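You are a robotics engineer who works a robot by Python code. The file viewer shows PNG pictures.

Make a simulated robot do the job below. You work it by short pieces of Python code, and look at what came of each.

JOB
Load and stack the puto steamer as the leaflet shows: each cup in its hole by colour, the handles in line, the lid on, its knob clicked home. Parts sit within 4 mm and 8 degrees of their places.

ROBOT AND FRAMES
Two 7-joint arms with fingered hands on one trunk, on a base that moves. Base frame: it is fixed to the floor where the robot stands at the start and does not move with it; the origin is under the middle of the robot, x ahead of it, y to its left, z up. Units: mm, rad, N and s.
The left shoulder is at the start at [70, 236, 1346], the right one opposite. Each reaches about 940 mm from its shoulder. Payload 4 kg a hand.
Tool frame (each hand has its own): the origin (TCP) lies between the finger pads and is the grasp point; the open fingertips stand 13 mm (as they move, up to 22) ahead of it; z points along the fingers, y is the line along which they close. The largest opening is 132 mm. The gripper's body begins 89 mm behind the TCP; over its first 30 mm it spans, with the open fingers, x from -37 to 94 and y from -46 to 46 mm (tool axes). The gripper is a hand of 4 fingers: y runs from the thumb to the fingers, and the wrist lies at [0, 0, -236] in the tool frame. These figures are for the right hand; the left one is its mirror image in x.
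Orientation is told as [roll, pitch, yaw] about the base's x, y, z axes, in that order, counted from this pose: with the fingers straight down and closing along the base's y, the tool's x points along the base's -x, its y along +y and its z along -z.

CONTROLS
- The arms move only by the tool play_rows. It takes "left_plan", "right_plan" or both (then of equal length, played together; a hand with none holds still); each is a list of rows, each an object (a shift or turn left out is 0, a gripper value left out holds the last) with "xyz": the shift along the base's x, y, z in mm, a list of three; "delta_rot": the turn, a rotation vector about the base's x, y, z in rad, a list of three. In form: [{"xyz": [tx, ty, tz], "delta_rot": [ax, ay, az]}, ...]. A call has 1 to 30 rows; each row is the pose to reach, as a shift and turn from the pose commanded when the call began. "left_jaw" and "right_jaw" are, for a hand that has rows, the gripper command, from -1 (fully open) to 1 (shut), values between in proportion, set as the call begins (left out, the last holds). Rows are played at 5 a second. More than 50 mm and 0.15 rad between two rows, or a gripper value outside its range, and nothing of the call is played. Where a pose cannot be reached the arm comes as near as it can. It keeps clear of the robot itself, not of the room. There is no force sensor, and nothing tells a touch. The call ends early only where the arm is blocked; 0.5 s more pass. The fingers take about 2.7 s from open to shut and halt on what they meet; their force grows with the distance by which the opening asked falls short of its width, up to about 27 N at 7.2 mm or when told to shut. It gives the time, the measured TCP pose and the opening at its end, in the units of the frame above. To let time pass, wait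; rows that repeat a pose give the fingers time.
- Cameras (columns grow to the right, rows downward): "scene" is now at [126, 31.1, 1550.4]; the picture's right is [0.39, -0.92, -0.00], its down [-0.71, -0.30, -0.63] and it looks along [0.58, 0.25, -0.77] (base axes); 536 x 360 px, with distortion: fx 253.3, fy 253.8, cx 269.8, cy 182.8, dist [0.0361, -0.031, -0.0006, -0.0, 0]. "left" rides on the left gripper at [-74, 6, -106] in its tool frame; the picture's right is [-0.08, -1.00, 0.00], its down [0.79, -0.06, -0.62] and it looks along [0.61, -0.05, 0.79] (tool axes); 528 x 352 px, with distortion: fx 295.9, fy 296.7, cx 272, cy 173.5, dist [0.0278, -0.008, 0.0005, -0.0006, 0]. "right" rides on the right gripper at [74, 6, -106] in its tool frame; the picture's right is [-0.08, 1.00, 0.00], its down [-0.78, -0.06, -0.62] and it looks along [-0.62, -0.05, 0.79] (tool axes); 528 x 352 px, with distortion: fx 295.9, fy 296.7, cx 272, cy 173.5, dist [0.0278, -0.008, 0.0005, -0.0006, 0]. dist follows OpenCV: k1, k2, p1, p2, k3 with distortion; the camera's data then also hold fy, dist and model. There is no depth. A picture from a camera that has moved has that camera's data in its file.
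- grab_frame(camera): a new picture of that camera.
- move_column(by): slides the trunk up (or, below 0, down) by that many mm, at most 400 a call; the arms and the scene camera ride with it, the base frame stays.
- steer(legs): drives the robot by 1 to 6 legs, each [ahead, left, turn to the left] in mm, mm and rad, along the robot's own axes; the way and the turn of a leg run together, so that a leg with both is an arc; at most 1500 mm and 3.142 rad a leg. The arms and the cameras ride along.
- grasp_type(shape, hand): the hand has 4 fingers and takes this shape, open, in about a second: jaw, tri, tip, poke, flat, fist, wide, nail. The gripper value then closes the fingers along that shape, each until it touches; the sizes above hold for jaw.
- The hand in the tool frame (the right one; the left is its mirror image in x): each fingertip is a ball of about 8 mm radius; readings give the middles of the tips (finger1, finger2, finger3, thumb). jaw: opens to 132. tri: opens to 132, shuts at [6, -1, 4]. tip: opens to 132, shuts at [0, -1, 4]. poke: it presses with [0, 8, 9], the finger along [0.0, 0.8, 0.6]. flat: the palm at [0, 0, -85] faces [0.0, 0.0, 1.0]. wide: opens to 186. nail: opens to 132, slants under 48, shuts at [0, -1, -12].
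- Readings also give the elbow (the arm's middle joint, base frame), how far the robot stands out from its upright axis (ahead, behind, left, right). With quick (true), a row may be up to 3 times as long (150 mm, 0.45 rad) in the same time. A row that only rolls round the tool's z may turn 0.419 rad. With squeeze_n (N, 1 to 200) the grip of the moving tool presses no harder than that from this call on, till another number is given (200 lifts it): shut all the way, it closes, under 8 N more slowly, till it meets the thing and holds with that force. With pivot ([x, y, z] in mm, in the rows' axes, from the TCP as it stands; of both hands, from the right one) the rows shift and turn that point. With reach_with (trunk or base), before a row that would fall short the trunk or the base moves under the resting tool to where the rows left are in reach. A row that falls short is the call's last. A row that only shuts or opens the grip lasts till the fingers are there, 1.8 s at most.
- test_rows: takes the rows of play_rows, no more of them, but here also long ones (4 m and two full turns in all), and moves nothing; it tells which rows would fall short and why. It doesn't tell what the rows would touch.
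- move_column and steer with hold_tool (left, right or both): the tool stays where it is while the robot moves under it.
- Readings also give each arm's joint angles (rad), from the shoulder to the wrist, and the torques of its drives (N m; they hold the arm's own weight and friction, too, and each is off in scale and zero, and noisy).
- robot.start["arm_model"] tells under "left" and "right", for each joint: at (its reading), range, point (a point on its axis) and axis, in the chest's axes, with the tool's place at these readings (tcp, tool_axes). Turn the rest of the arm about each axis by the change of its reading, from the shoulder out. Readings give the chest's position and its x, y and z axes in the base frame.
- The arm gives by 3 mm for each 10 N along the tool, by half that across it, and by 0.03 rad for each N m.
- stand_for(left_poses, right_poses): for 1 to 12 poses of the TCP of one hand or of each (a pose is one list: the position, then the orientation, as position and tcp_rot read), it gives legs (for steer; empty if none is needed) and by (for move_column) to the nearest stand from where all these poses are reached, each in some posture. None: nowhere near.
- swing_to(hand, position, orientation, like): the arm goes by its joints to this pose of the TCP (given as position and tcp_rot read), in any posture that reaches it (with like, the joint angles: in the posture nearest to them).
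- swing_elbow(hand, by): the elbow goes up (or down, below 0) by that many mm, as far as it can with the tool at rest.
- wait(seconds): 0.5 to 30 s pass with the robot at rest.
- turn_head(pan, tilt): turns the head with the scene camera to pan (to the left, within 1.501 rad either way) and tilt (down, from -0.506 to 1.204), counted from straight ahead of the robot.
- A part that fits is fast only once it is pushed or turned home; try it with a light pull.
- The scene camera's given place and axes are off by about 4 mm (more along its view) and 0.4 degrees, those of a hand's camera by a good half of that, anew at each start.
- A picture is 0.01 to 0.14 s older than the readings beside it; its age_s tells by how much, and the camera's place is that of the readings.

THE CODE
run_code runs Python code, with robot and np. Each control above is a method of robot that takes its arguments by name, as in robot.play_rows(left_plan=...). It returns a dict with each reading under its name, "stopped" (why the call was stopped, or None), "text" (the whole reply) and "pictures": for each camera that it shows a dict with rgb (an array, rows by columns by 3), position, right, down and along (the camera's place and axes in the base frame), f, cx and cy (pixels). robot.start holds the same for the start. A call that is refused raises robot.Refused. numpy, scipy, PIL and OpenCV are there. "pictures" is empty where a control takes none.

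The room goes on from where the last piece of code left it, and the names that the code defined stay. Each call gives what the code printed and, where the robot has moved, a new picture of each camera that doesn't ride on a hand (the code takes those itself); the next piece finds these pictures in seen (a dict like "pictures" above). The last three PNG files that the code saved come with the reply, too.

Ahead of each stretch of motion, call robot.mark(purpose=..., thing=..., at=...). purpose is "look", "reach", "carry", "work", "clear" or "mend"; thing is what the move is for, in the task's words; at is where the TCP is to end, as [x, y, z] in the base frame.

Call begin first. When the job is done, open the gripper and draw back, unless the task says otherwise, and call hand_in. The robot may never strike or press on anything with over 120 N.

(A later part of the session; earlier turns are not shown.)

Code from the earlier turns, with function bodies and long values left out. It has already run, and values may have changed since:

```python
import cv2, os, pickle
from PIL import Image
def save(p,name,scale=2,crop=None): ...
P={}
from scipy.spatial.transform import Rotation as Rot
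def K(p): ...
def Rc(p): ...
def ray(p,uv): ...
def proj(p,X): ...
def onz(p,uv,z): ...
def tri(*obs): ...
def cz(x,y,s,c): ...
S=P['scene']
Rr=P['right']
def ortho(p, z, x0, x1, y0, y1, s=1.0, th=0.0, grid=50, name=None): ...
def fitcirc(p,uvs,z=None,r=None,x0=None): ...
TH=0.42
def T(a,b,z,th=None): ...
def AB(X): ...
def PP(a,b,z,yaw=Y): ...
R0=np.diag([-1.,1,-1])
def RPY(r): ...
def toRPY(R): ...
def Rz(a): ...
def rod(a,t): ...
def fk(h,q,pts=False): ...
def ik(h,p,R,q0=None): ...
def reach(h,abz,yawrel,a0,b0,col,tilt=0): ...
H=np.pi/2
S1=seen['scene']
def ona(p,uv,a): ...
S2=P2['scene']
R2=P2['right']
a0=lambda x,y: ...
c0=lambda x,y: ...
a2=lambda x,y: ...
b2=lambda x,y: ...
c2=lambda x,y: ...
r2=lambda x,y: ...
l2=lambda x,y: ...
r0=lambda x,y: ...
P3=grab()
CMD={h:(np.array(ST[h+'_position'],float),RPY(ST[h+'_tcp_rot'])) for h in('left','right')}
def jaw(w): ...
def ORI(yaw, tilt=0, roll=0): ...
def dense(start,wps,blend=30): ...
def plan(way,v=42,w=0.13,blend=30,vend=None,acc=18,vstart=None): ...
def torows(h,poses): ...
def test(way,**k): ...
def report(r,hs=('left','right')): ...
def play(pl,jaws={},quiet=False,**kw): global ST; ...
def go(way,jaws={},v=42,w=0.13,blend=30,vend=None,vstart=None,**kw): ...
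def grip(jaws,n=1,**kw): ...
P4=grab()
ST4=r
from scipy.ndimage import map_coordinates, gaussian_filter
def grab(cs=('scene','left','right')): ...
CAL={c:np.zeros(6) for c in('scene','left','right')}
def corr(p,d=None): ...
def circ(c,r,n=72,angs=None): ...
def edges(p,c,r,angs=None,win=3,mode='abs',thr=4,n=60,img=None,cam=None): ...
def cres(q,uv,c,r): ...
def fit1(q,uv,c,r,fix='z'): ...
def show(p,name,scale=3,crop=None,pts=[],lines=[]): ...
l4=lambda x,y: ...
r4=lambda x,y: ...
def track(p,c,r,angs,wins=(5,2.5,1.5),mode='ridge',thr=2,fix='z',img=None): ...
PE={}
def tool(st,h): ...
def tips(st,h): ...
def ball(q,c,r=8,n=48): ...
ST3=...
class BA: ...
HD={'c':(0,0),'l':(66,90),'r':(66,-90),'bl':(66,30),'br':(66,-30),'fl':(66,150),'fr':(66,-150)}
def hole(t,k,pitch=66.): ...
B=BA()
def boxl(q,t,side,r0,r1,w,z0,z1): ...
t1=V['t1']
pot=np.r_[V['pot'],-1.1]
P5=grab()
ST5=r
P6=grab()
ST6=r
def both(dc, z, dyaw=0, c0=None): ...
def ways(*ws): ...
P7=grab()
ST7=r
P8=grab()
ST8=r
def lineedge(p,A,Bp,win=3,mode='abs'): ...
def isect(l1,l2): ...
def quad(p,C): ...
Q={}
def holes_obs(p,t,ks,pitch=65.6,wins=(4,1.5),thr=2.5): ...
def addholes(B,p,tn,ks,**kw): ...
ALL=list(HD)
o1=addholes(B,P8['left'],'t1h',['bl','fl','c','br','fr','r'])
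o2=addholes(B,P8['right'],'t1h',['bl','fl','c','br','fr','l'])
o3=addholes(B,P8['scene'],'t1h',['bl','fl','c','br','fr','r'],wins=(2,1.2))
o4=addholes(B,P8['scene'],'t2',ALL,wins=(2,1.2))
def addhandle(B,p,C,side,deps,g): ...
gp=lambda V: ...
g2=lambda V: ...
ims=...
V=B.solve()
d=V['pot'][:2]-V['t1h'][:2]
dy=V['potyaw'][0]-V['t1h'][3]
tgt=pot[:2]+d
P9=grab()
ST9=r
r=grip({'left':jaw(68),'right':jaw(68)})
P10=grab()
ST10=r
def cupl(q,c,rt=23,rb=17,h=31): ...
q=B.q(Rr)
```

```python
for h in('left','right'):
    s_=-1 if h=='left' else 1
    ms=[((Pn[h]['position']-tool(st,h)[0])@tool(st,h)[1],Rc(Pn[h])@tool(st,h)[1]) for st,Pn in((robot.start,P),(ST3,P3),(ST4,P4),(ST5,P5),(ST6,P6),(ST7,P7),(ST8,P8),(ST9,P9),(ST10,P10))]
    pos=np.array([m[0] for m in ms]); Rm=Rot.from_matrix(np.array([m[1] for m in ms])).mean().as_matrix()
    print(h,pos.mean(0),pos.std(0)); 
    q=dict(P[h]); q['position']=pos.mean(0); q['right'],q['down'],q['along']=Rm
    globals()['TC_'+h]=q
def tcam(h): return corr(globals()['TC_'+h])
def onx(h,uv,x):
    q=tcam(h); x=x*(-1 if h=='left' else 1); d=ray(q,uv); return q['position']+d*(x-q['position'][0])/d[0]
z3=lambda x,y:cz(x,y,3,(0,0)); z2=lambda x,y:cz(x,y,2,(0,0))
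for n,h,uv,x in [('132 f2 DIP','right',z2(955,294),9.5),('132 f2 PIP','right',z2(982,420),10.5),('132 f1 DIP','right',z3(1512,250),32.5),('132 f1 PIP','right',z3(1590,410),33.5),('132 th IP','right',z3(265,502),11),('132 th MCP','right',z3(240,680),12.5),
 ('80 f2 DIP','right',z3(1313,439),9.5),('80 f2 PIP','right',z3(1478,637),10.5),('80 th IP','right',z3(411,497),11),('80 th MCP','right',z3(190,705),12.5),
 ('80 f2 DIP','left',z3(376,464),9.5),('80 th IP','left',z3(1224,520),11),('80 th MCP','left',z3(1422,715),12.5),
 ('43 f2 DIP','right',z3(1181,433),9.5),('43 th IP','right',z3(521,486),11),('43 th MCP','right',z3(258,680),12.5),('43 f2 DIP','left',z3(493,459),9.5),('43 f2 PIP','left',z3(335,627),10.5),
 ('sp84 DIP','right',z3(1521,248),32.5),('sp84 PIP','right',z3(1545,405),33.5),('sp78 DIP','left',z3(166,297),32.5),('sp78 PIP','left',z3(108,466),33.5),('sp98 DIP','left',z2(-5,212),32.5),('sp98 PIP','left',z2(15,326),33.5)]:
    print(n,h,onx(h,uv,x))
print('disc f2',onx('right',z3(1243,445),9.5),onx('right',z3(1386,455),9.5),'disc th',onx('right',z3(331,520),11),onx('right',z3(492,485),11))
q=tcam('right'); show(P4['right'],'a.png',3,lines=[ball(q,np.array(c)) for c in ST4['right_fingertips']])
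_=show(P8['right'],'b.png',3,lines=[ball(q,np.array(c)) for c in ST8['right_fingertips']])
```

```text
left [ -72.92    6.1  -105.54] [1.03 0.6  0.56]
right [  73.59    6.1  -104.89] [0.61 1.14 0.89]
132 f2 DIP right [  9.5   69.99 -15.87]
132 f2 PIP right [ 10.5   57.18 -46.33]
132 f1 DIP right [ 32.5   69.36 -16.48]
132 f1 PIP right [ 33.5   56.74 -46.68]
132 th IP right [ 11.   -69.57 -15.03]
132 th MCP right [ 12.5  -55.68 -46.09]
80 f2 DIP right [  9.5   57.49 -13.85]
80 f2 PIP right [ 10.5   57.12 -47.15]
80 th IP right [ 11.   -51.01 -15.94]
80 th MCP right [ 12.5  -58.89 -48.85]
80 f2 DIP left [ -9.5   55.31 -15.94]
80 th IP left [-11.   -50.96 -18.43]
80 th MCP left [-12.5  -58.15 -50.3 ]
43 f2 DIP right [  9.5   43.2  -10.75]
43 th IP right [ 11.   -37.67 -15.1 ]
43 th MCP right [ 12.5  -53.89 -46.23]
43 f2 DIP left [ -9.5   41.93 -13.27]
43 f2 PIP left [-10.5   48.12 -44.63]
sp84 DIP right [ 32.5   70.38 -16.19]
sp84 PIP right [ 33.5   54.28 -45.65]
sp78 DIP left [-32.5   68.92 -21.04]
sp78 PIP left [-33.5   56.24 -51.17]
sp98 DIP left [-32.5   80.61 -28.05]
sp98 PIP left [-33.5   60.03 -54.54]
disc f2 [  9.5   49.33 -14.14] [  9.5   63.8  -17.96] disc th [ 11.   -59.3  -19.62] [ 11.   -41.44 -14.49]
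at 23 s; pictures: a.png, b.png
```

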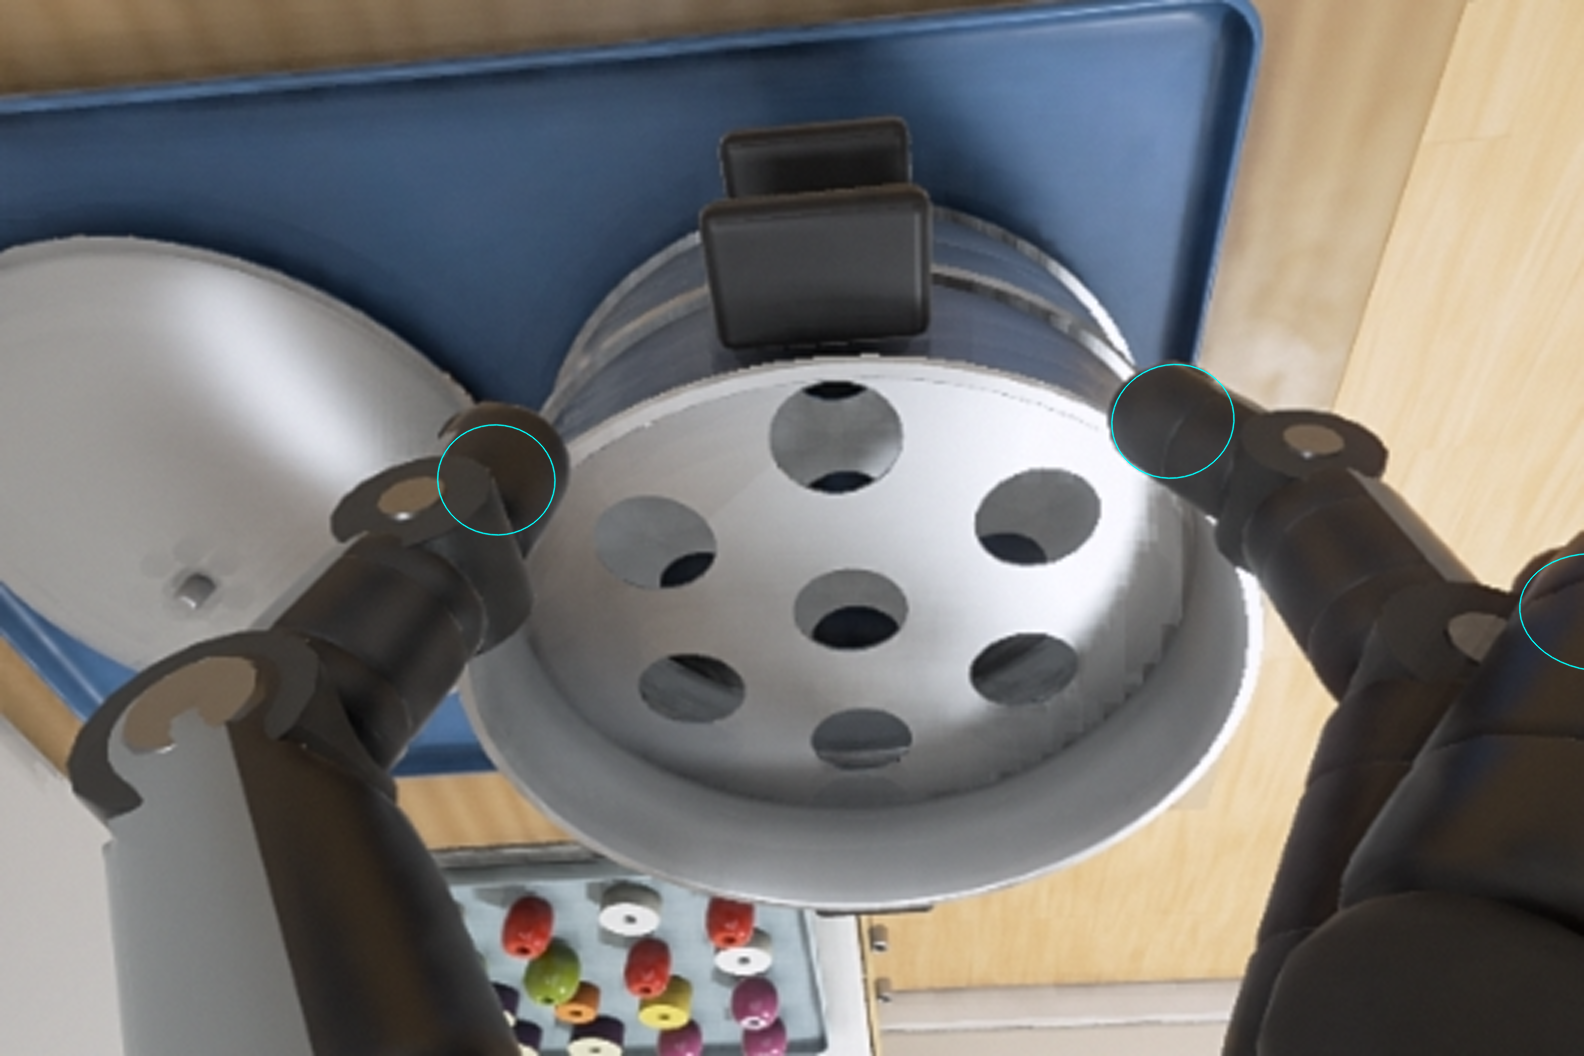

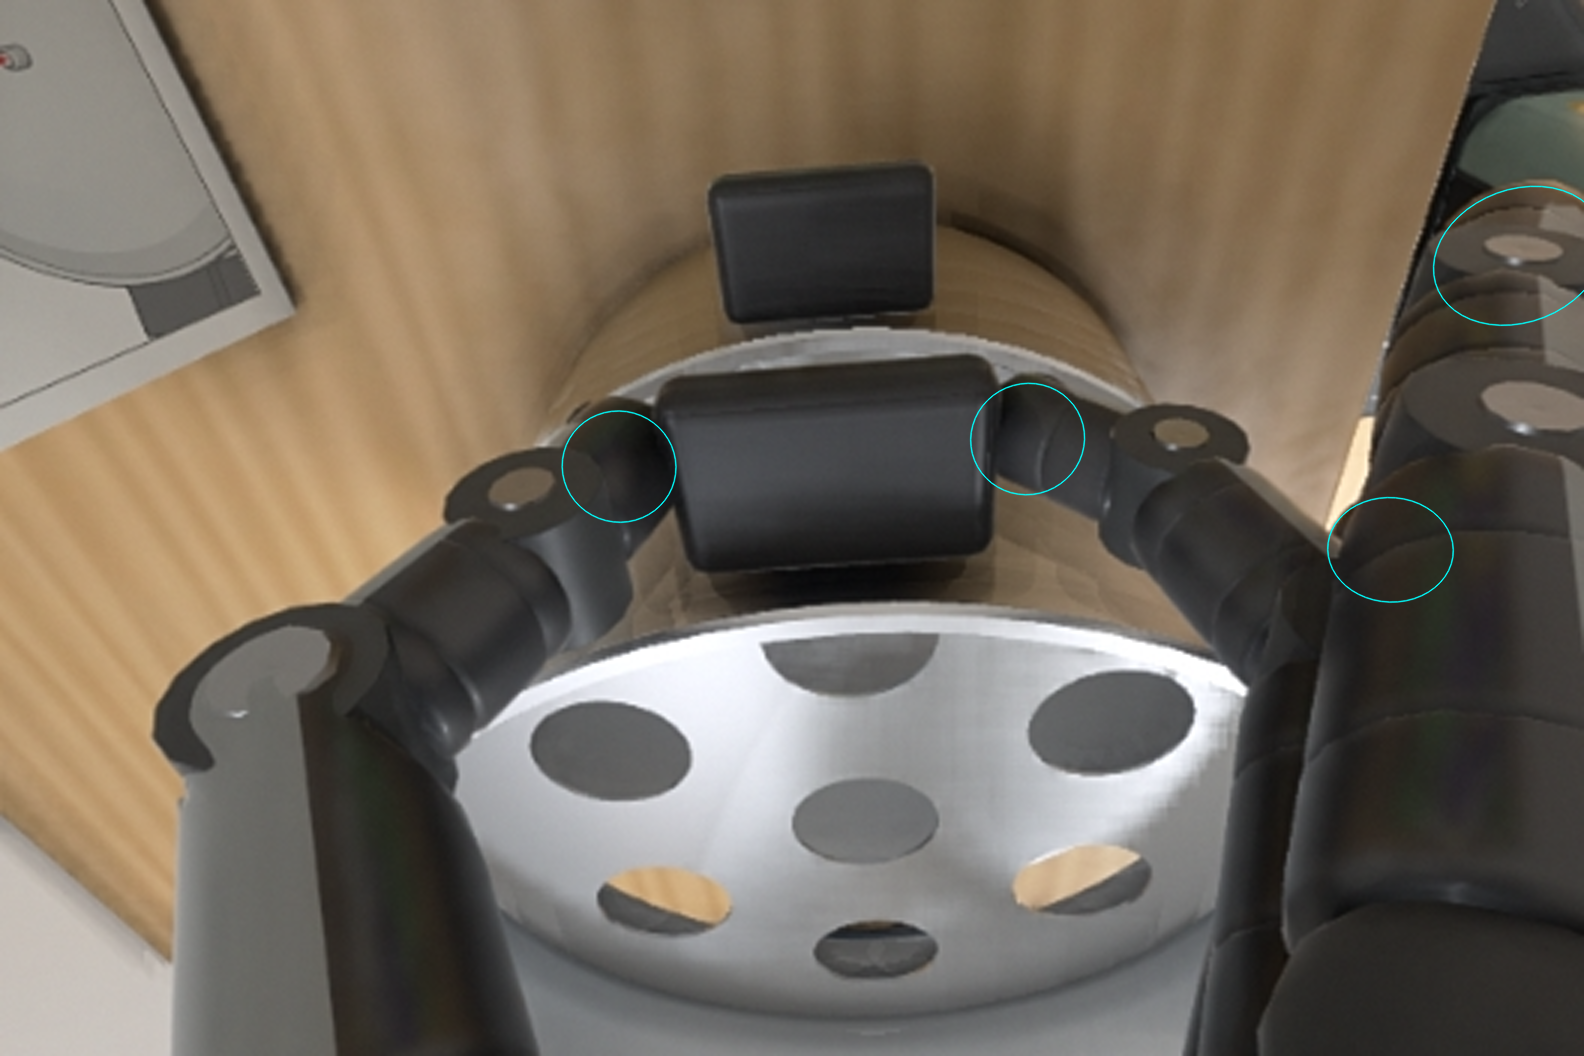

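```python
def chain(ps,rs,n=5):
    o=[]
    for i in range(len(ps)-1):
        for t in np.linspace(0,1,n,endpoint=False): o.append(np.r_[np.array(ps[i])*(1-t)+np.array(ps[i+1])*t,rs[i]*(1-t)+rs[i+1]*t])
    return o
def active(w):
    f=w/2+7; t=-(w/2+9.3)
    o=chain([(0,f,5.2),(0,f+13.5,-12),(0,49+.22*(w-43),-45),(0,30,-88)],[8,8.3,10,11])
    o+=chain([(0,t,3.3),(0,t-6.5,-16),(0,-54-.13*(w-43),-47),(0,-30,-88)],[8.7,9.5,12,13])
    o+=[(s*3,f+13.5,-12,7.5) for s in(-1,1)]+[(s*3.5,t-6.5,-16,9) for s in(-1,1)]
    return np.array(o)
SP={102:[(102,-12.5),(84,-27),(60,-51)],90:[(90,-2),(75,-20),(57,-48)],78:[(78,4.5),(69,-17),(56,-47)]}
def spare(k,xs=(-23,23)):
    return np.array(sum([chain([(x,)+p for p in SP[k]]+[(x,30,-88)],[8,8.5,10,11]) for x in xs],[]))
BODY=np.array([(74,6,-106,24),(0,0,-110,45),(0,0,-160,45),(0,0,-236,55)],float)
def GR(yaw,gam=0,phi=0):
    # tool axes in table frame; phi>0 raises the finger side, gam leans the wrist toward the tool's +x (camera side)
    return Rz(np.radians(yaw))@R0@Rot.from_rotvec([0,-np.radians(gam),0]).as_matrix()@Rot.from_rotvec([-np.radians(phi),0,0]).as_matrix()
PC=np.array([0,-1.1,4.2])
def place_spheres(Sph,c,R): return (Sph[:,:3]-PC)@R.T+c,Sph[:,3]
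def sd_cyl(X,c,r,ztop,taper=0):
    dr=np.hypot(X[...,0]-c[0],X[...,1]-c[1]); dz=X[...,2]-ztop
    dr=dr-r+taper*np.clip(-dz-2,0,20)
    return np.where((dr>0)&(dz>0),np.hypot(dr,dz),np.maximum(dr,dz))
def sd_tier(X):
    rr=np.hypot(X[...,0],X[...,1]); dr=abs(rr-109.2)-2.9; dz=X[...,2]-39.3
    d=np.where((dr>0)&(dz>0),np.hypot(dr,dz),np.maximum(dr,dz))
    d=np.minimum(d,np.where(rr<109,X[...,2],99))
    q=np.stack([abs(X[...,0])-23,abs(abs(X[...,1])-124)-15,abs(X[...,2]-22.3)-4],-1)
    return np.minimum(d,np.linalg.norm(np.maximum(q,0),axis=-1)+np.minimum(q.max(-1),0))
def hxy(k): return HD[k][0]*np.array([np.cos(np.radians(HD[k][1])),np.sin(np.radians(HD[k][1]))])
def clear_place(k,yaw,gam,phi,Sph,others,top=26,dep=5.5):
    X,rr=place_spheres(Sph,np.r_[hxy(k),top-dep],GR(yaw,gam,phi))
    d=sd_tier(X)
    for o in others: d=np.minimum(d,sd_cyl(X,hxy(o),24.3,top,.12))
    return (d-rr).min()
print(GR(0,20,0)@[0,0,-1],GR(0,0,10)@[0,1,0],GR(0,0,0)@[1,0,0])
act=np.vstack([active(46),active(55)])
for nm,sp in(('out',spare(102)),('any',np.vstack([spare(k) for k in SP]))):
    Sph=np.vstack([act,sp]); print(nm)
    for on,others in(('none',[]),('c',['c']),('all',['c','bl','fl'])):
        for phi in(0,4,8,12):
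            row=[]
            for gam in(0,10,20,30,40):
                ys=np.arange(-180,180,5); cl=[clear_place('l',y,gam,phi,Sph,others) for y in ys]; i=np.argmax(cl); row.append('%5.1f@%4d'%(cl[i],ys[i]))
            print(on,phi,*row)
    for phi in(0,4,8,12): print('centre',phi,[round(max(clear_place('c',y,gam,phi,Sph,[]) for y in(0,30,90)),1) for gam in(0,10,20,30)])
```

```text
[-0.34  0.    0.94] [0.   0.98 0.17] [-1.  0.  0.]
out
none 0   2.0@  70   2.8@ -75   2.8@ -80   4.5@ 125   6.3@ 120
none 4   3.9@ -75   5.1@ -80   5.7@ -85   6.7@ 115   8.8@ 115
none 8   7.3@  75   7.8@ -85   8.0@ 105   8.3@ 105   8.7@ 105
none 12   5.3@ -95   5.4@ -85   5.7@ -85   6.1@ 100   6.8@ 100
c 0   2.0@  70   2.8@ -75   2.8@ -80   4.5@ 125   6.3@ 120
c 4   3.9@ -75   5.1@ -80   5.7@ -85   6.7@ 115   8.8@ 115
c 8   7.3@  75   7.8@ -85   8.0@ 105   8.3@ 105   8.7@ 105
c 12   5.3@ -95   5.4@ -85   5.7@ -85   6.1@ 100   6.8@ 100
all 0  -1.9@ -75   0.6@ -80   1.6@ -80   1.5@ -85  -0.9@ -90
all 4  -0.5@ 100   2.2@ -85   3.7@ -90   3.0@ -90  -1.5@ -85
all 8   3.5@  95   4.5@ -95   5.3@ -90   2.8@ -85  -1.8@ -85
all 12   3.4@ -95   3.8@ -95   3.0@ -90   1.0@ -85  -0.9@  40
centre 0 [np.float64(-7.3), np.float64(-7.9), np.float64(-8.4), np.float64(-8.6)]
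centre 4 [np.float64(-2.5), np.float64(-6.7), np.float64(-7.7), np.float64(-8.3)]
centre 8 [np.float64(4.7), np.float64(0.1), np.float64(-5.2), np.float64(-7.6)]
centre 12 [np.float64(5.3), np.float64(5.4), np.float64(1.3), np.float64(-5.2)]
any
none 0  -2.7@-125  -0.0@ 125   2.8@ 125   0.7@ 120  -2.5@ 115
none 4  -2.4@-125   1.5@ 120   3.2@ 120   4.7@ 120   1.7@ 115
none 8  -2.7@-120  -0.9@ 115   2.8@ 115   4.3@ 115   5.9@ 110
none 12  -0.6@ -50   0.6@ -85   2.4@ 110   3.7@ 105   6.8@ 105
c 0  -2.7@-125  -0.0@ 125   2.8@ 125   0.7@ 120  -2.5@ 115
c 4  -2.4@-125   1.5@ 120   3.2@ 120   4.7@ 120   1.7@ 115
c 8  -2.7@-120  -0.9@ 115   2.8@ 115   4.3@ 115   5.9@ 110
c 12  -0.6@ -50   0.6@ -85   2.4@ 110   3.7@ 105   6.8@ 105
all 0  -6.4@ -55  -5.8@  50  -5.9@ -90  -4.1@ 135  -4.6@ 130
all 4  -5.7@ -55  -4.4@ -90  -3.2@ 130  -2.8@ 130  -2.4@ -85
all 8  -3.4@ 120  -3.2@ 125  -1.3@ -85   0.1@ -90  -1.8@ -85
all 12  -2.2@ -85  -0.8@ -85   0.6@ -85   1.0@ -85  -2.3@ -80
centre 0 [np.float64(-7.3), np.float64(-7.9), np.float64(-8.4), np.float64(-8.6)]
centre 4 [np.float64(-2.5), np.float64(-6.7), np.float64(-7.7), np.float64(-8.3)]
centre 8 [np.float64(4.7), np.float64(0.1), np.float64(-5.2), np.float64(-7.6)]
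centre 12 [np.float64(5.3), np.float64(5.4), np.float64(1.3), np.float64(-5.2)]
at 23 s; pictures: none, as the robot has not moved
```

```python
CUP={k:V[k][:2].copy() for k in 'g1 g2 g3 g4 w1 w2 w3 w4 y1 y2 y3 p1 p2 p3'.split()}
print({k:V[k].round(1).tolist() for k in list(CUP)+['knob']})
ZT=897.; KN=V['knob'].copy(); TIER=np.array([671.2,52.2,956.,-1.25])
def depth(gam,phi,d2=4.): return d2+((GR(0,gam,phi)@(np.array([0,30,5.2])-PC))[2])
def sd_world(X,left,skip):
    d=X[...,2]-878
    for o in left:
        if o!=skip: d=np.minimum(d,sd_cyl(X,CUP[o],24.3,ZT,.12))
    if skip!='knob': d=np.minimum(d,sd_cyl(X,KN,17,891))
    d=np.minimum(d,X[...,1]+580)
    d=np.minimum(d,np.where(X[...,1]<-20,(830+(X[...,2]-862)*.25-X[...,0])*.97,99))
    d=np.minimum(d,sd_cyl(X,TIER,112,TIER[2]+40))
    d=np.minimum(d,sd_cyl(X,TIER[:2]+[0,-120],30,TIER[2]+28))
    return d
def clear_pick(k,yaw,gam,phi,Sph,left):
    X,rr=place_spheres(Sph,np.r_[CUP[k],ZT-depth(gam,phi)],GR(yaw,gam,phi))
    d=sd_world(X,left,k)-rr; return d.min()
act=np.vstack([active(46),active(56)])
S_out=np.vstack([act,spare(102),BODY]); S_any=np.vstack([act,spare(102),spare(90),spare(78),BODY])
def ranges(ys,cl,thr):
    o=[];i=0;cl=np.array(cl)
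    while i<len(ys):
        if cl[i]>thr:
            j=i
            while j+1<len(ys) and cl[j+1]>thr: j+=1
            o.append('%d..%d(%.1f)'%(ys[i],ys[j],cl[i:j+1].max())); i=j
        i+=1
    return ' '.join(o)
ys=np.arange(-180,180,5)
for nm,Sph in(('out',S_out),('any',S_any)):
    print(nm)
    for k in CUP: print(k,ranges(ys,[clear_pick(k,y,0,8,Sph,list(CUP)) for y in ys],2.5))
for phi in (4,6,8,10):
  for gam in(0,10,15,20):
    dep=depth(gam,phi)
    print(phi,gam,round(dep,1),'all:',ranges(ys,[clear_place('l',y,gam,phi,S_out,['c','bl','fl'],dep=dep) for y in ys],1.5),'| none/any:',ranges(ys,[clear_place('l',y,gam,phi,S_any,[],dep=dep) for y in ys],0),'| centre',round(clear_place('c',0,gam,phi,S_out,[],dep=dep),1))
```

```text
{'g1': [705.2, -184.1, 892.8], 'g2': [635.3, -177.7, 895.8], 'g3': [572.9, -322.2, 898.6], 'g4': [564.9, -398.0, 898.5], 'w1': [707.4, -251.2, 893.5], 'w2': [698.4, -305.2, 897.4], 'w3': [640.8, -319.2, 897.7], 'w4': [580.9, -455.9, 896.2], 'y1': [567.2, -190.7, 895.8], 'y2': [711.3, -381.9, 895.9], 'y3': [643.0, -455.0, 898.2], 'p1': [632.2, -242.8, 895.1], 'p2': [576.4, -258.3, 898.0], 'p3': [729.8, -451.8, 894.6], 'knob': [633.3, -375.7, 887.3]}
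out
g1 
g2 
g3 
g4 
w1 
w2 
w3 
w4 
y1 
y2 
y3 
p1 
p2 
p3 
any
g1 
g2 
g3 
g4 
w1 
w2 
w3 
w4 
y1 
y2 
y3 
p1 
p2 
p3 
4 0 5.2 all:  | none/any:  | centre -2.2
4 10 5.2 all: -85..-85(2.1) | none/any: 120..120(1.1) | centre -6.5
4 15 5.1 all: -95..-85(2.6) | none/any: 120..120(2.0) | centre -7.3
4 20 5.1 all: -95..-85(4.1) | none/any: 120..125(2.9) | centre -7.7
6 0 6.3 all:  | none/any:  | centre 0.4
6 10 6.2 all: -95..-90(3.4) | none/any:  | centre -4.1
6 15 6.2 all: -95..-85(5.0) | none/any: 120..120(0.7) | centre -6.3
6 20 6.1 all: -95..-85(5.5) | none/any: 115..120(1.4) | centre -7.1
8 0 7.3 all: -95..-95(2.5) 95..95(2.5) | none/any:  | centre 3.0
8 10 7.3 all: -95..-90(4.0) | none/any:  | centre -1.6
8 15 7.2 all: -95..-90(4.2) | none/any: 115..115(0.5) | centre -4.1
8 20 7.1 all: -95..-85(4.1) | none/any: 115..115(2.0) | centre -6.4
10 0 8.4 all: -95..-95(2.8) 95..95(2.8) | none/any:  | centre 3.5
10 10 8.3 all: -95..-90(3.5) | none/any:  | centre 0.9
10 15 8.3 all: -95..-90(2.5) | none/any:  | centre -1.6
10 20 8.1 all: -90..-90(2.5) | none/any: 110..110(0.9) | centre -4.3
at 23 s; pictures: none, as the robot has not moved
```

```python
qS=B.q(S2)
for n,xy in dict(left1=(72,200),left2=(262,745),front1=(340,782),front2=(1350,735),back1=(110,158),back2=(930,115),right1=(1125,215),right2=(1390,650)).items(): print(n,AB(onz(qS,c2(*xy)[1],874)))
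TRC=np.array([637.,-313.]); TRA=np.radians(2.9)
def sd_tray(X):
    da=X[...,0]-TRC[0]; db=X[...,1]-TRC[1]; a=da*np.cos(TRA)+db*np.sin(TRA); b=-da*np.sin(TRA)+db*np.cos(TRA)
    dr=abs(np.maximum(abs(a)-112,abs(b)-177))-4; dz=X[...,2]-876
    return np.minimum(X[...,2]-866,np.where((dr>0)&(dz>0),np.hypot(dr,dz),np.maximum(dr,dz)))
def sd_world(X,left,skip):
    d=sd_tray(X)
    for o in left:
        if o!=skip: d=np.minimum(d,sd_cyl(X,CUP[o],24.3,ZT,.12))
    if skip!='knob': d=np.minimum(d,sd_cyl(X,KN,17,891))
    d=np.minimum(d,X[...,1]+580)
    d=np.minimum(d,np.where(X[...,1]<-20,(830+(X[...,2]-862)*.25-X[...,0])*.97,99))
    d=np.minimum(d,sd_cyl(X,TIER,112,TIER[2]+40))
    d=np.minimum(d,sd_cyl(X,TIER[:2]+[0,-120],30,TIER[2]+28))
    return d
for nm,Sph,g,ph in(('out',S_out,15,6),('out',S_out,-15,6),('any',S_any,20,4),('any',S_any,-20,4)):
    print(nm,g,ph)
    for k in CUP: print(k,ranges(ys,[clear_pick(k,y,g,ph,Sph,list(CUP)) for y in ys],2.5))
```

```text
left1 [ 726.79 -135.88  874.  ]
left2 [ 532.77 -144.29  874.  ]
front1 [ 521.53 -163.91  874.  ]
front2 [ 534.63 -474.07  874.  ]
back1 [ 744.21 -153.28  874.  ]
back2 [ 761.71 -444.24  874.  ]
right1 [ 719.96 -493.38  874.  ]
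right2 [ 561.53 -501.47  874.  ]
out 15 6
g1 -155..-115(12.7) -45..-25(11.9) 45..60(5.5) 100..150(7.5)
g2 -155..-140(5.5) 35..65(11.7) 120..145(6.3)
g3 -145..-115(11.6) -65..-40(6.3) 25..65(13.3) 130..145(7.9)
g4 -130..-20(7.5) 60..155(11.6)
w1 -140..-105(10.9) -75..-50(9.4) 40..125(6.8)
w2 -140..-115(11.6) 30..65(6.9)
w3 -155..-115(9.8) -40..-35(5.6) 25..65(10.9)
w4 -60..-25(7.4) 50..55(5.1) 135..160(10.0)
y1 -150..-105(9.6) -60..-15(13.3) 45..75(8.1) 135..160(9.7)
y2 -150..-5(13.3) 45..175(13.2)
y3 -180..-125(10.1) -45..55(5.1) 120..175(10.6)
p1 -145..-115(7.9) 25..65(10.1) 140..150(5.9)
p2 -135..-115(6.8) -40..-35(4.6) 35..65(12.0)
p3 -135..-125(6.1) -90..-5(9.0) 30..175(6.6)
out -15 6
g1 -150..-130(8.3) -75..-35(10.1) 55..65(4.5) 110..160(6.3)
g2 -150..-115(6.9) -55..-50(7.4) 25..50(10.7) 130..150(8.2)
g3 -150..-110(13.3) -60..-30(11.5) 30..55(11.1) 120..135(8.4)
g4 -125..-30(6.3) 50..150(10.1)
w1 -145..-120(10.1) -85..-60(9.5) 35..130(8.3)
w2 -145..-120(11.8) 35..70(9.0)
w3 -160..-125(11.8) 20..60(11.7) 140..150(6.0)
w4 -130..-120(6.6) -50..-20(6.6) 125..150(11.2)
y1 -145..-100(9.7) -50..-30(10.4) 35..65(8.3) 125..165(13.3)
y2 -180..-180(2.5) -145..-15(13.3) 35..175(9.5)
y3 -180..-130(9.5) -55..60(6.7) 130..175(10.2)
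p1 -155..-120(7.6) -35..-30(4.9) 30..60(10.7)
p2 -145..-110(9.3) 35..60(9.6) 145..150(4.9)
p3 -145..-90(9.1) -55..0(6.1) 35..165(5.6)
any 20 4
g1 -140..-115(10.5) -45..-25(11.6)
g2 35..50(5.3)
g3 35..70(14.9) 125..125(2.6)
g4 60..145(9.4)
w1 -140..-100(10.3) -80..-50(9.1)
w2 -130..-115(11.5)
w3 
w4 130..160(9.9)
y1 -40..-15(12.5) 40..80(8.8) 135..140(3.9)
y2 -125..-40(10.6) 90..95(5.7)
y3 -180..-135(9.3) 10..10(2.6) 130..175(10.4)
p1 
p2 45..65(11.7)
p3 -140..-125(5.9) -85..-35(9.0) 130..155(6.0)
any -20 4
g1 -130..-125(3.2) -75..-35(9.9)
g2 25..55(10.1)
g3 -135..-135(3.3) 45..60(5.0) 115..135(9.0)
g4 -85..-75(5.7) 50..160(9.9)
w1 -145..-110(6.1) -90..-55(9.3)
w2 -120..-120(3.3)
w3 
w4 -130..-125(3.6) -40..-35(5.4) 125..150(11.1)
y1 -30..-25(4.3) 30..70(9.4) 120..150(14.2)
y2 -115..-30(13.3)
y3 -180..-130(9.3) -5..0(5.7) 140..175(9.3)
p1 
p2 60..60(3.7)
p3 -150..-115(9.1) -45..-25(6.1) 140..165(6.5)
at 23 s; pictures: none, as the robot has not moved
```

```python
def rect(p,C,W=1500,Hh=1140):
    n=cv2.undistortPoints(np.array(C,float).reshape(-1,1,2),K(p),np.array(p['dist'],float)).reshape(-1,2)
    Hm=cv2.getPerspectiveTransform(np.float32([[0,0],[W,0],[W,Hh],[0,Hh]]),n.astype(np.float32))
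    g=np.stack(np.meshgrid(np.arange(W),np.arange(Hh)),-1).reshape(-1,1,2).astype(np.float32)
    x=cv2.perspectiveTransform(g,Hm).reshape(-1,2)
    X=np.c_[x,np.ones(len(x))]@Rc(p)*500+p['position']; uv=proj(p,X).astype(np.float32).reshape(Hh,W,2)
    return cv2.remap(p['rgb'],uv[...,0],uv[...,1],cv2.INTER_LANCZOS4)
A0=rect(S,[z3(817,208),z3(1187,205),z3(1149,464),z3(820,466)])
A1=rect(S1,[(274,254),(391,254.5),(399.5,348),(275,348.5)])
A2=rect(S2,[z3(1104,175),z3(1543,180),z3(1435,475),z3(1055,472)])
def panel(box):
    x0,y0,x1,y1=box; ref=A0[y0:y1,x0:x1].astype(np.float32); acc=[ref]
    for A in(A1,A2):
        im=A[y0:y1,x0:x1].astype(np.float32); Wm=np.eye(2,3,dtype=np.float32)
        try: _,Wm=cv2.findTransformECC(ref.mean(2),im.mean(2),Wm,cv2.MOTION_AFFINE)
        except Exception as e: print('ecc')
        acc.append(cv2.warpAffine(im,Wm,(x1-x0,y1-y0),flags=cv2.INTER_CUBIC|cv2.WARP_INVERSE_MAP,borderMode=cv2.BORDER_REPLICATE))
    m=np.mean(acc,0); m=m+1.2*(m-gaussian_filter(m,(7,7,0))); g=m.mean(2,keepdims=True); m=g+1.8*(m-g)
    return np.clip(m*1.25,0,255).astype(np.uint8)
save(np.hstack([panel((990,110,1490,460)),panel((500,440,1000,790))]),'a.png',1.6)
save(R2['rgb'][::-1,::-1].copy(),'b.png',7,(300,0,420,200))
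```

```text
at 23 s; pictures: a.png, b.png
```

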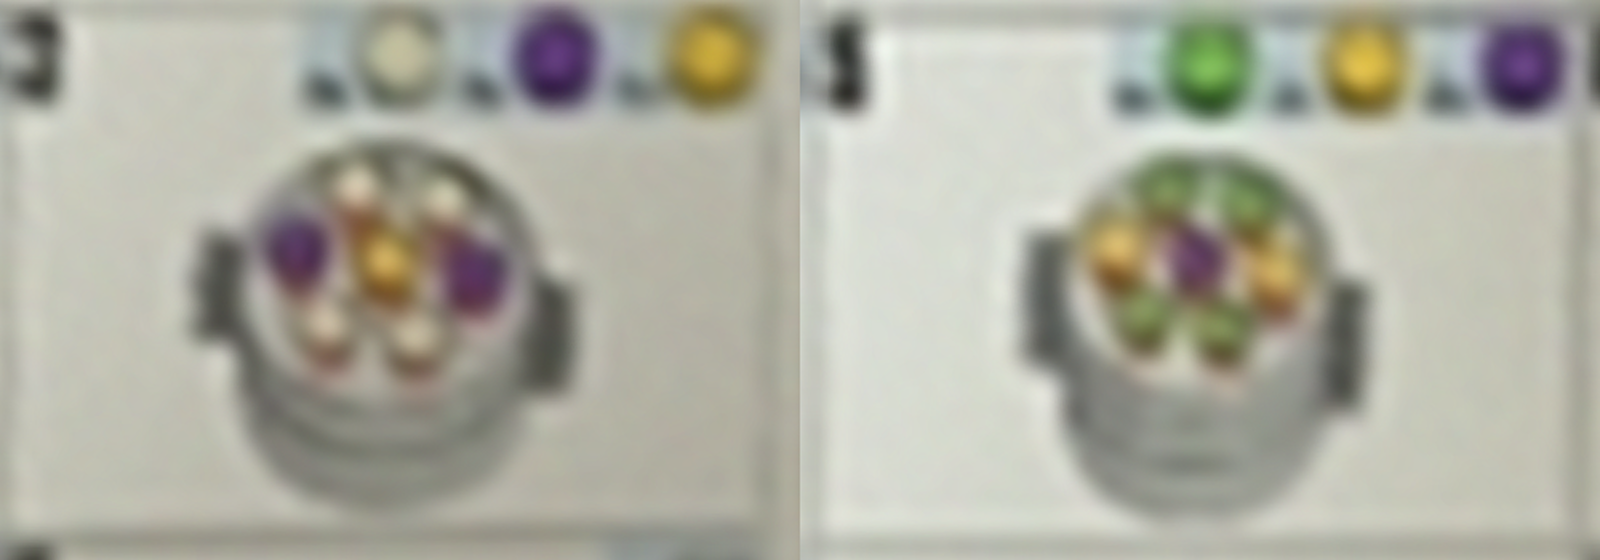

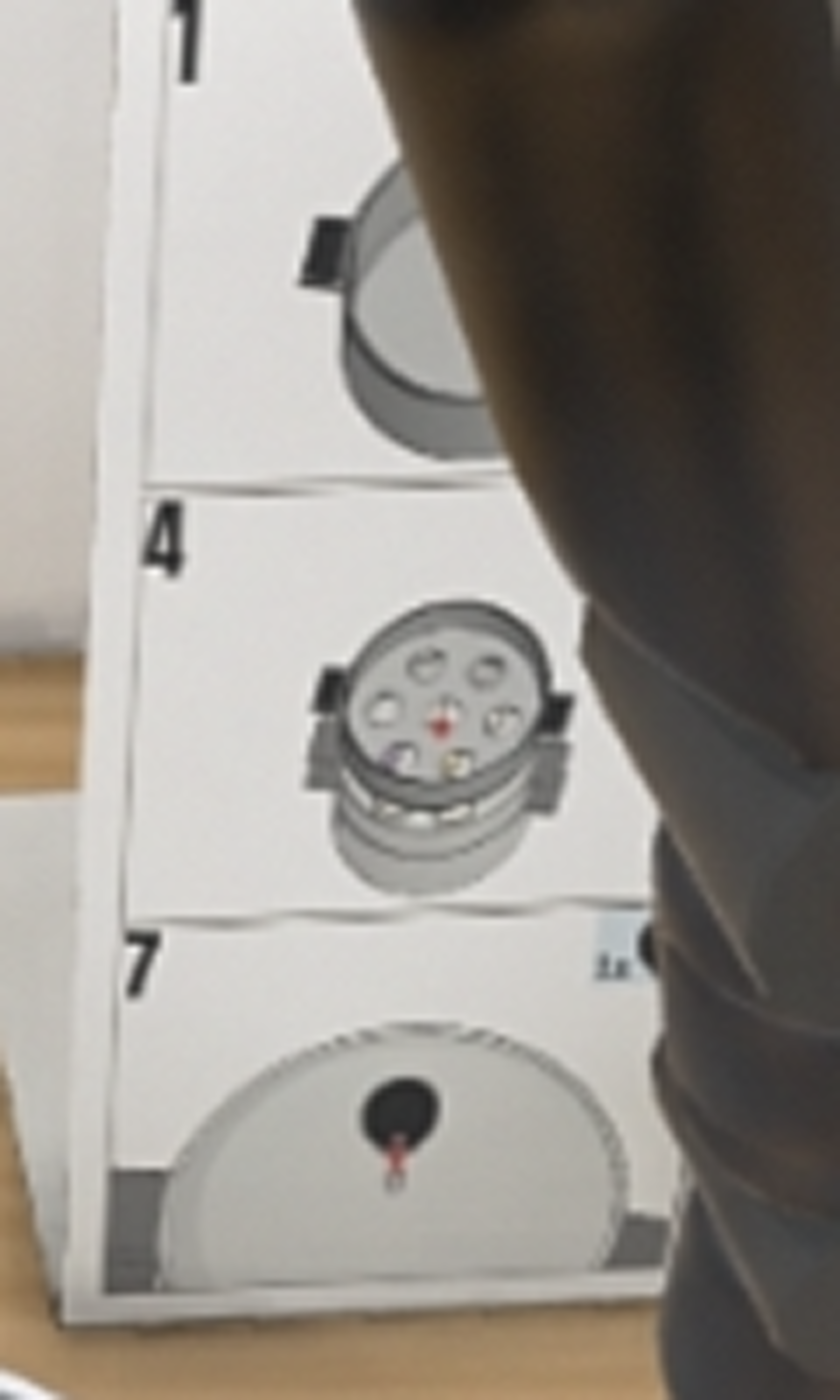

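```python
def pose(c,yaw,gam,phi,dz=0):
    R=GR(yaw,gam,phi); return (T(*(np.array(c,float)+[0,0,dz]-R@PC)),Rz(TH)@R)
RT=Rz(-TH)
def pathclear(poses,Sph,left,skip=None,incups=(),held=False):
    out=[]
    for p,R in poses:
        X=(Sph[:,:3]@R.T+p)@RT.T; d=sd_tray(X)
        for o in left:
            if o!=skip: d=np.minimum(d,sd_cyl(X,CUP[o],24.3,ZT,.12))
        if skip!='knob' and KN is not None: d=np.minimum(d,sd_cyl(X,KN,17,891))
        d=np.minimum(d,X[...,1]+580)
        d=np.minimum(d,np.where(X[...,1]<-20,(830+(X[...,2]-862)*.25-X[...,0])*.97,99))
        Xt=(X-TIER[:3])@Rz(np.radians(TIER[3])); d=np.minimum(d,sd_tier(Xt))
        for o in incups: d=np.minimum(d,sd_cyl(Xt,hxy(o),24.3,CT,.12))
        out.append((d-Sph[:,3]).min())
    return np.array(out)
def densep(h,wps,blend=30,step=12):
    pts,rs=dense(CMD[h],wps,blend); return [(pts[i],rs[i].as_matrix()) for i in range(0,len(pts),step)]+[wps[-1]]
CT=26.; LEFT=list(CUP); INC=[]
g=(55,20,5); c=np.r_[CUP['p2'],ZT-depth(*g[1:])]
way={'right':[(CMD['right'][0]+[0,0,55],CMD['right'][1]),pose(c+[10,40,0],*g,dz=125),pose(c,*g,dz=50)],
     'left':[(CMD['left'][0]+[0,0,55],CMD['left'][1]),(T(672,290,1085),ORI(H)),(T(672,350,1090),ORI(H))]}
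print(pathclear(densep('right',way['right'],[25,60]),np.vstack([active(68),spare(102),BODY]),LEFT).round())
r=test(way,blend=[25,60])
```

```text
[10. 10. 10. 10. 10. 10. 10. 11. 11. 12. 12. 12. 12. 12. 13. 13. 14. 14. 15. 16. 17. 17. 19. 20. 21. 22. 23. 24. 25. 26. 27. 29. 30. 31. 33. 36. 39. 41. 42.
 42. 43. 44. 44. 44. 44. 44. 44. 44. 44. 44. 44. 44. 44. 44. 44. 44. 44. 44. 44. 44. 44. 44. 44. 44. 44. 44. 44. 44. 44. 44. 44. 44. 44. 44. 44. 44. 44. 44.
 44. 44. 44. 44. 44. 44. 44. 44. 44. 44. 44. 44. 44. 44. 44. 44. 44. 44. 44. 42. 41. 39. 37. 37.]
11 rows: every row is in reach
left fingertips at the last pose, as now bent (base frame): [[371.0, 574.0, 1099.0], [432.0, 576.0, 1085.0], [389.0, 532.0, 1099.0], [511.0, 612.0, 1087.0]]
right fingertips at the last pose, as now bent (base frame): [[526.0, -12.0, 957.0], [589.0, 6.0, 944.0], [535.0, 31.0, 973.0], [674.0, -8.0, 939.0]]
at 23 s; pictures: scene
```

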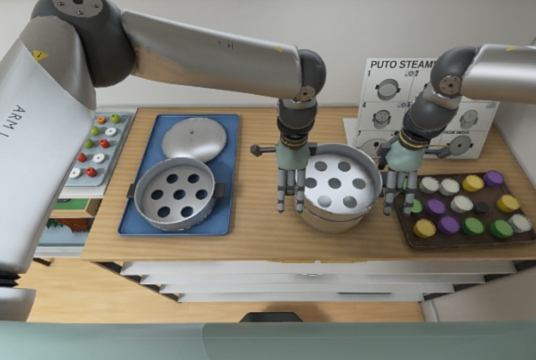

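```python
robot.mark(purpose='reach',thing='purple cup',at=list(pose(c,*g)[0]))
r=go(way,{'right':jaw(58)},blend=[25,60],vend=12); print(r['right_fingertips'])
P11=grab(); ST11=r
save(P11['left'],'a.png',3);save(P11['right'],'b.png',3);save(P11['scene'],'c.png',5,(260,100,536,270))
```

```text
right abz [ 575.37 -259.79  943.9 ] err [ 0.39 -0.71 -1.51] rot err [-2. -0.  2.] open 58.1
left abz [ 670.66  350.38 1091.2 ] err [-1.34  0.38  1.2 ] rot err [-4. -2.  3.] open 67.2
t 26.3 stopped None chest [ 171.04  225.56 1346.  ]
[[22.8, 102.9, -12.8], [0.2, 37.2, 5.0], [-22.8, 102.0, -12.6], [0.0, -39.5, 4.0]]
at 26 s; pictures: scene, a.png, b.png, c.png
```

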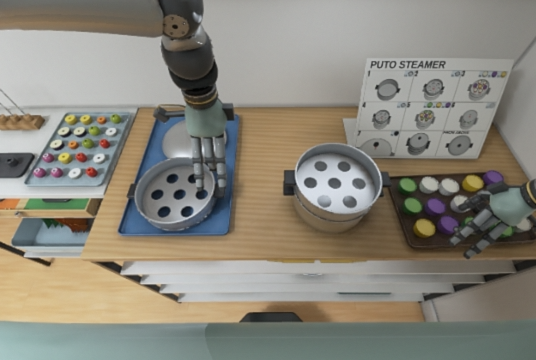

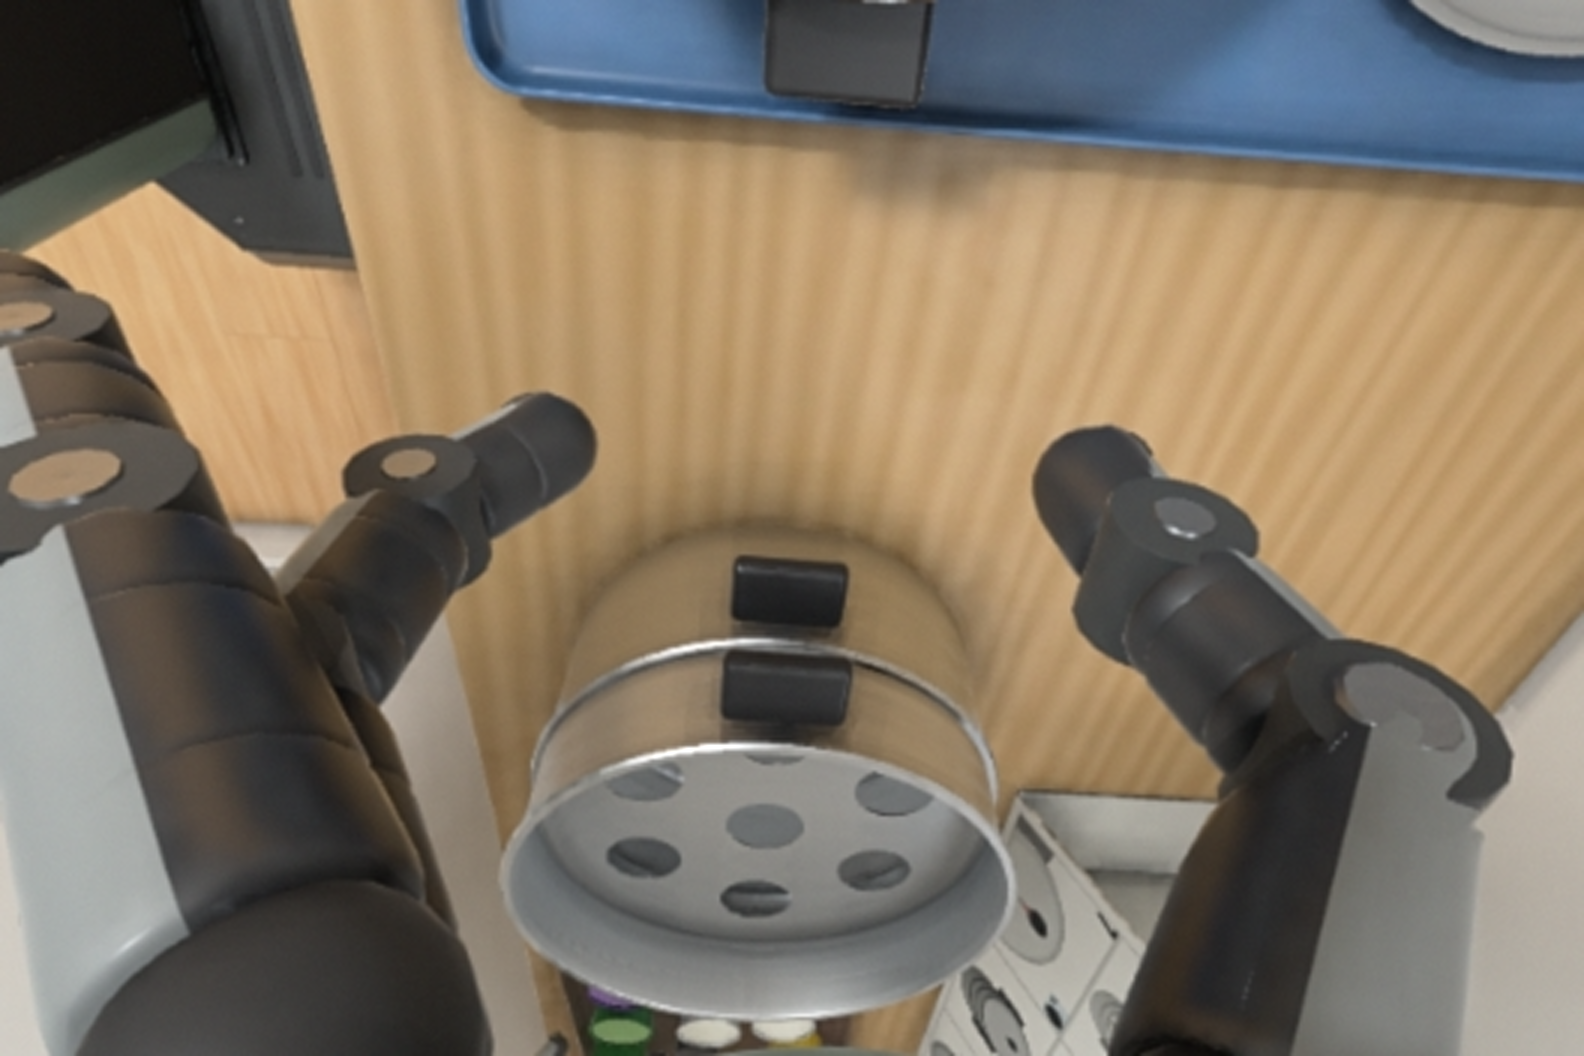

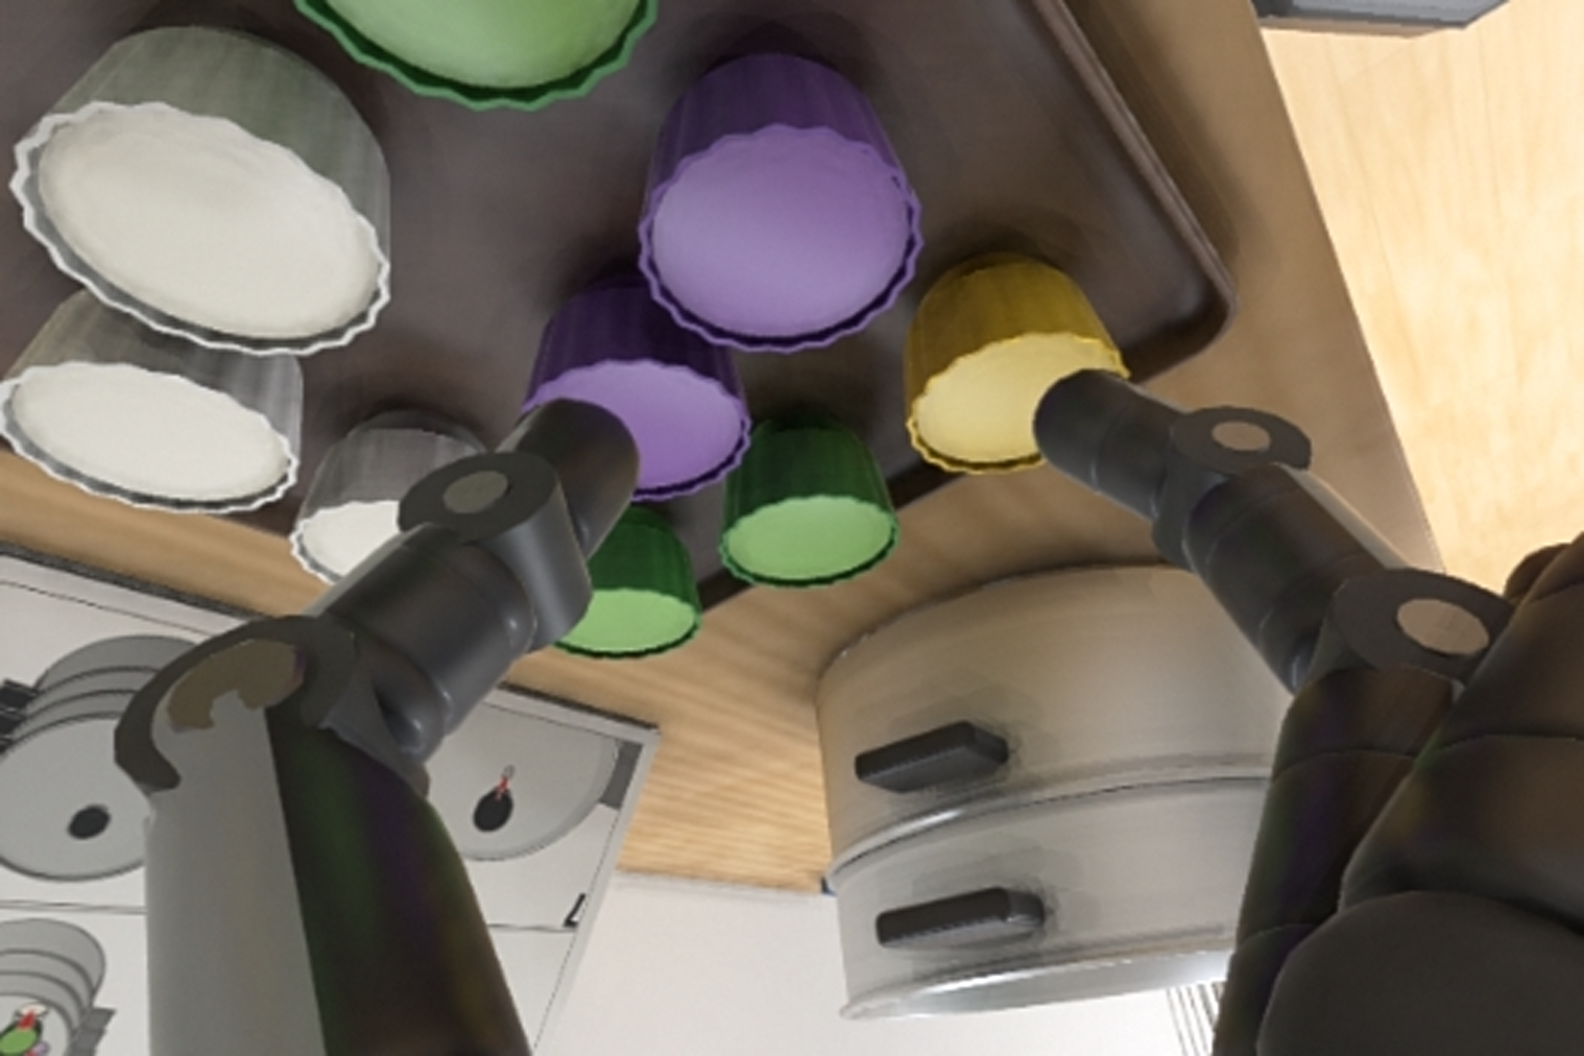

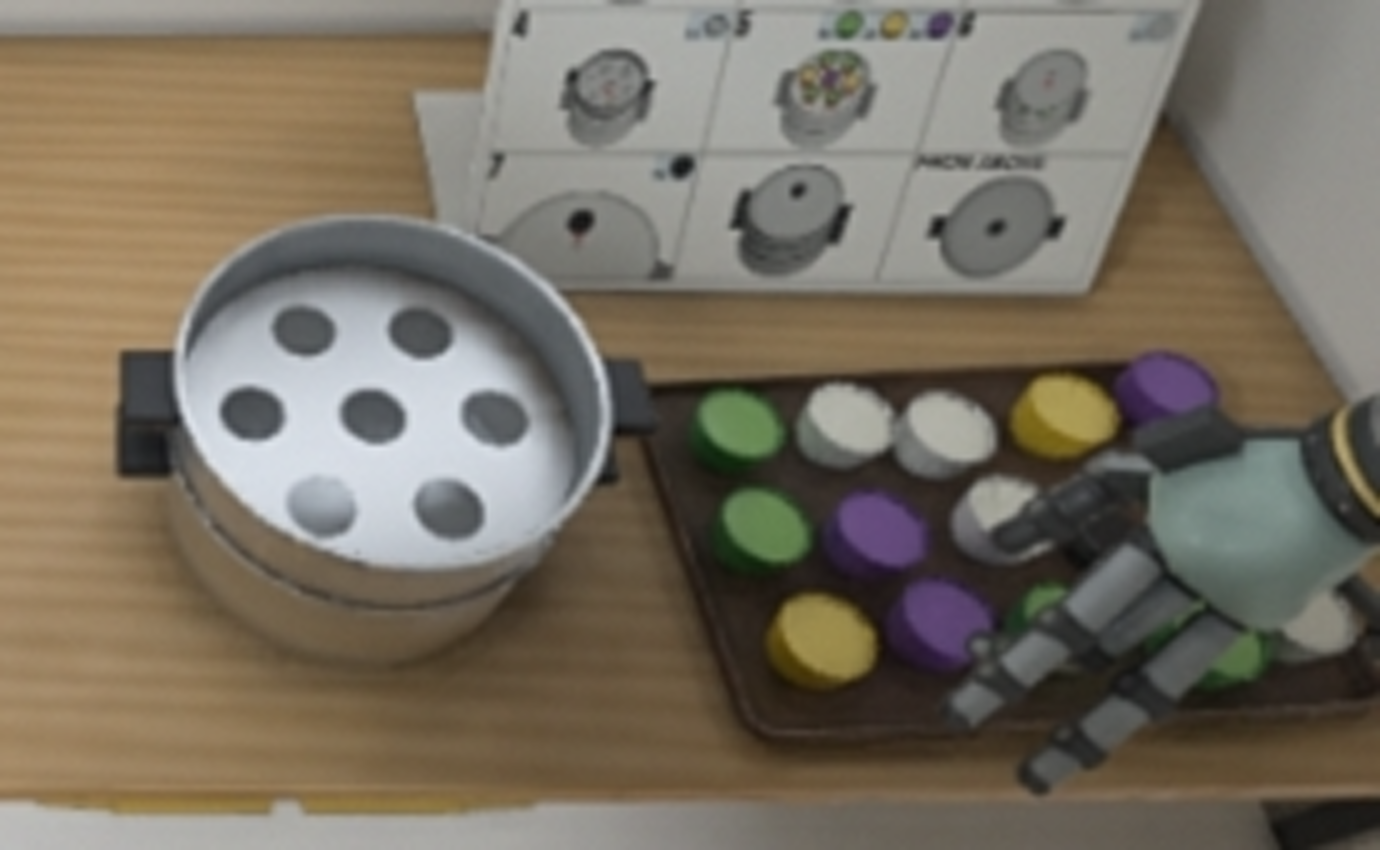

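```python
R11=P11['right']; q=corr(R11)
def rimfit(p,c,r=24.,fix='z',wins=(5,3,2),q=None,mask=None,thr=3):
    q=q or corr(p); c=np.array(c,float)
    for w_ in wins:
        e=edges(p,c,r,win=w_,n=120,thr=thr,cam=q)
        if mask is not None: e=e[mask[e[:,1].round().astype(int),e[:,0].round().astype(int)]==0]
        c,r,f=fit1(q,e,c,r,fix)
    return c,r,e,f
pts=[];ln=[]
for k in('p2','w3','g2','w2'):
    c,r_,e,f=rimfit(R11,T(*CUP[k],897)); print(k,AB(c),r_,len(e),f.std()); pts.append(e); ln+=[proj(q,circ(c,24.2)),proj(q,circ(c-[0,0,31],17))]
show(R11,'a.png',7,(170,0,390,200),pts=pts,lines=ln); _=show(R11,'b.png',7,(0,0,170,200),pts=pts,lines=ln)
save(R11,'c.png',9,(170,80,310,225))
```

```text
p2 [ 578.02 -260.84  897.  ] 22.30722119011577 101 0.8527298646368862
w3 [ 643.63 -320.33  897.  ] 23.880847052420563 115 0.7298642675953253
g2 [ 634.95 -181.14  897.  ] 21.356453324722498 118 0.4170499153655846
w2 [ 700.25 -306.02  897.  ] 23.548161070967815 102 0.6794787131936444
at 26 s; pictures: a.png, b.png, c.png
```

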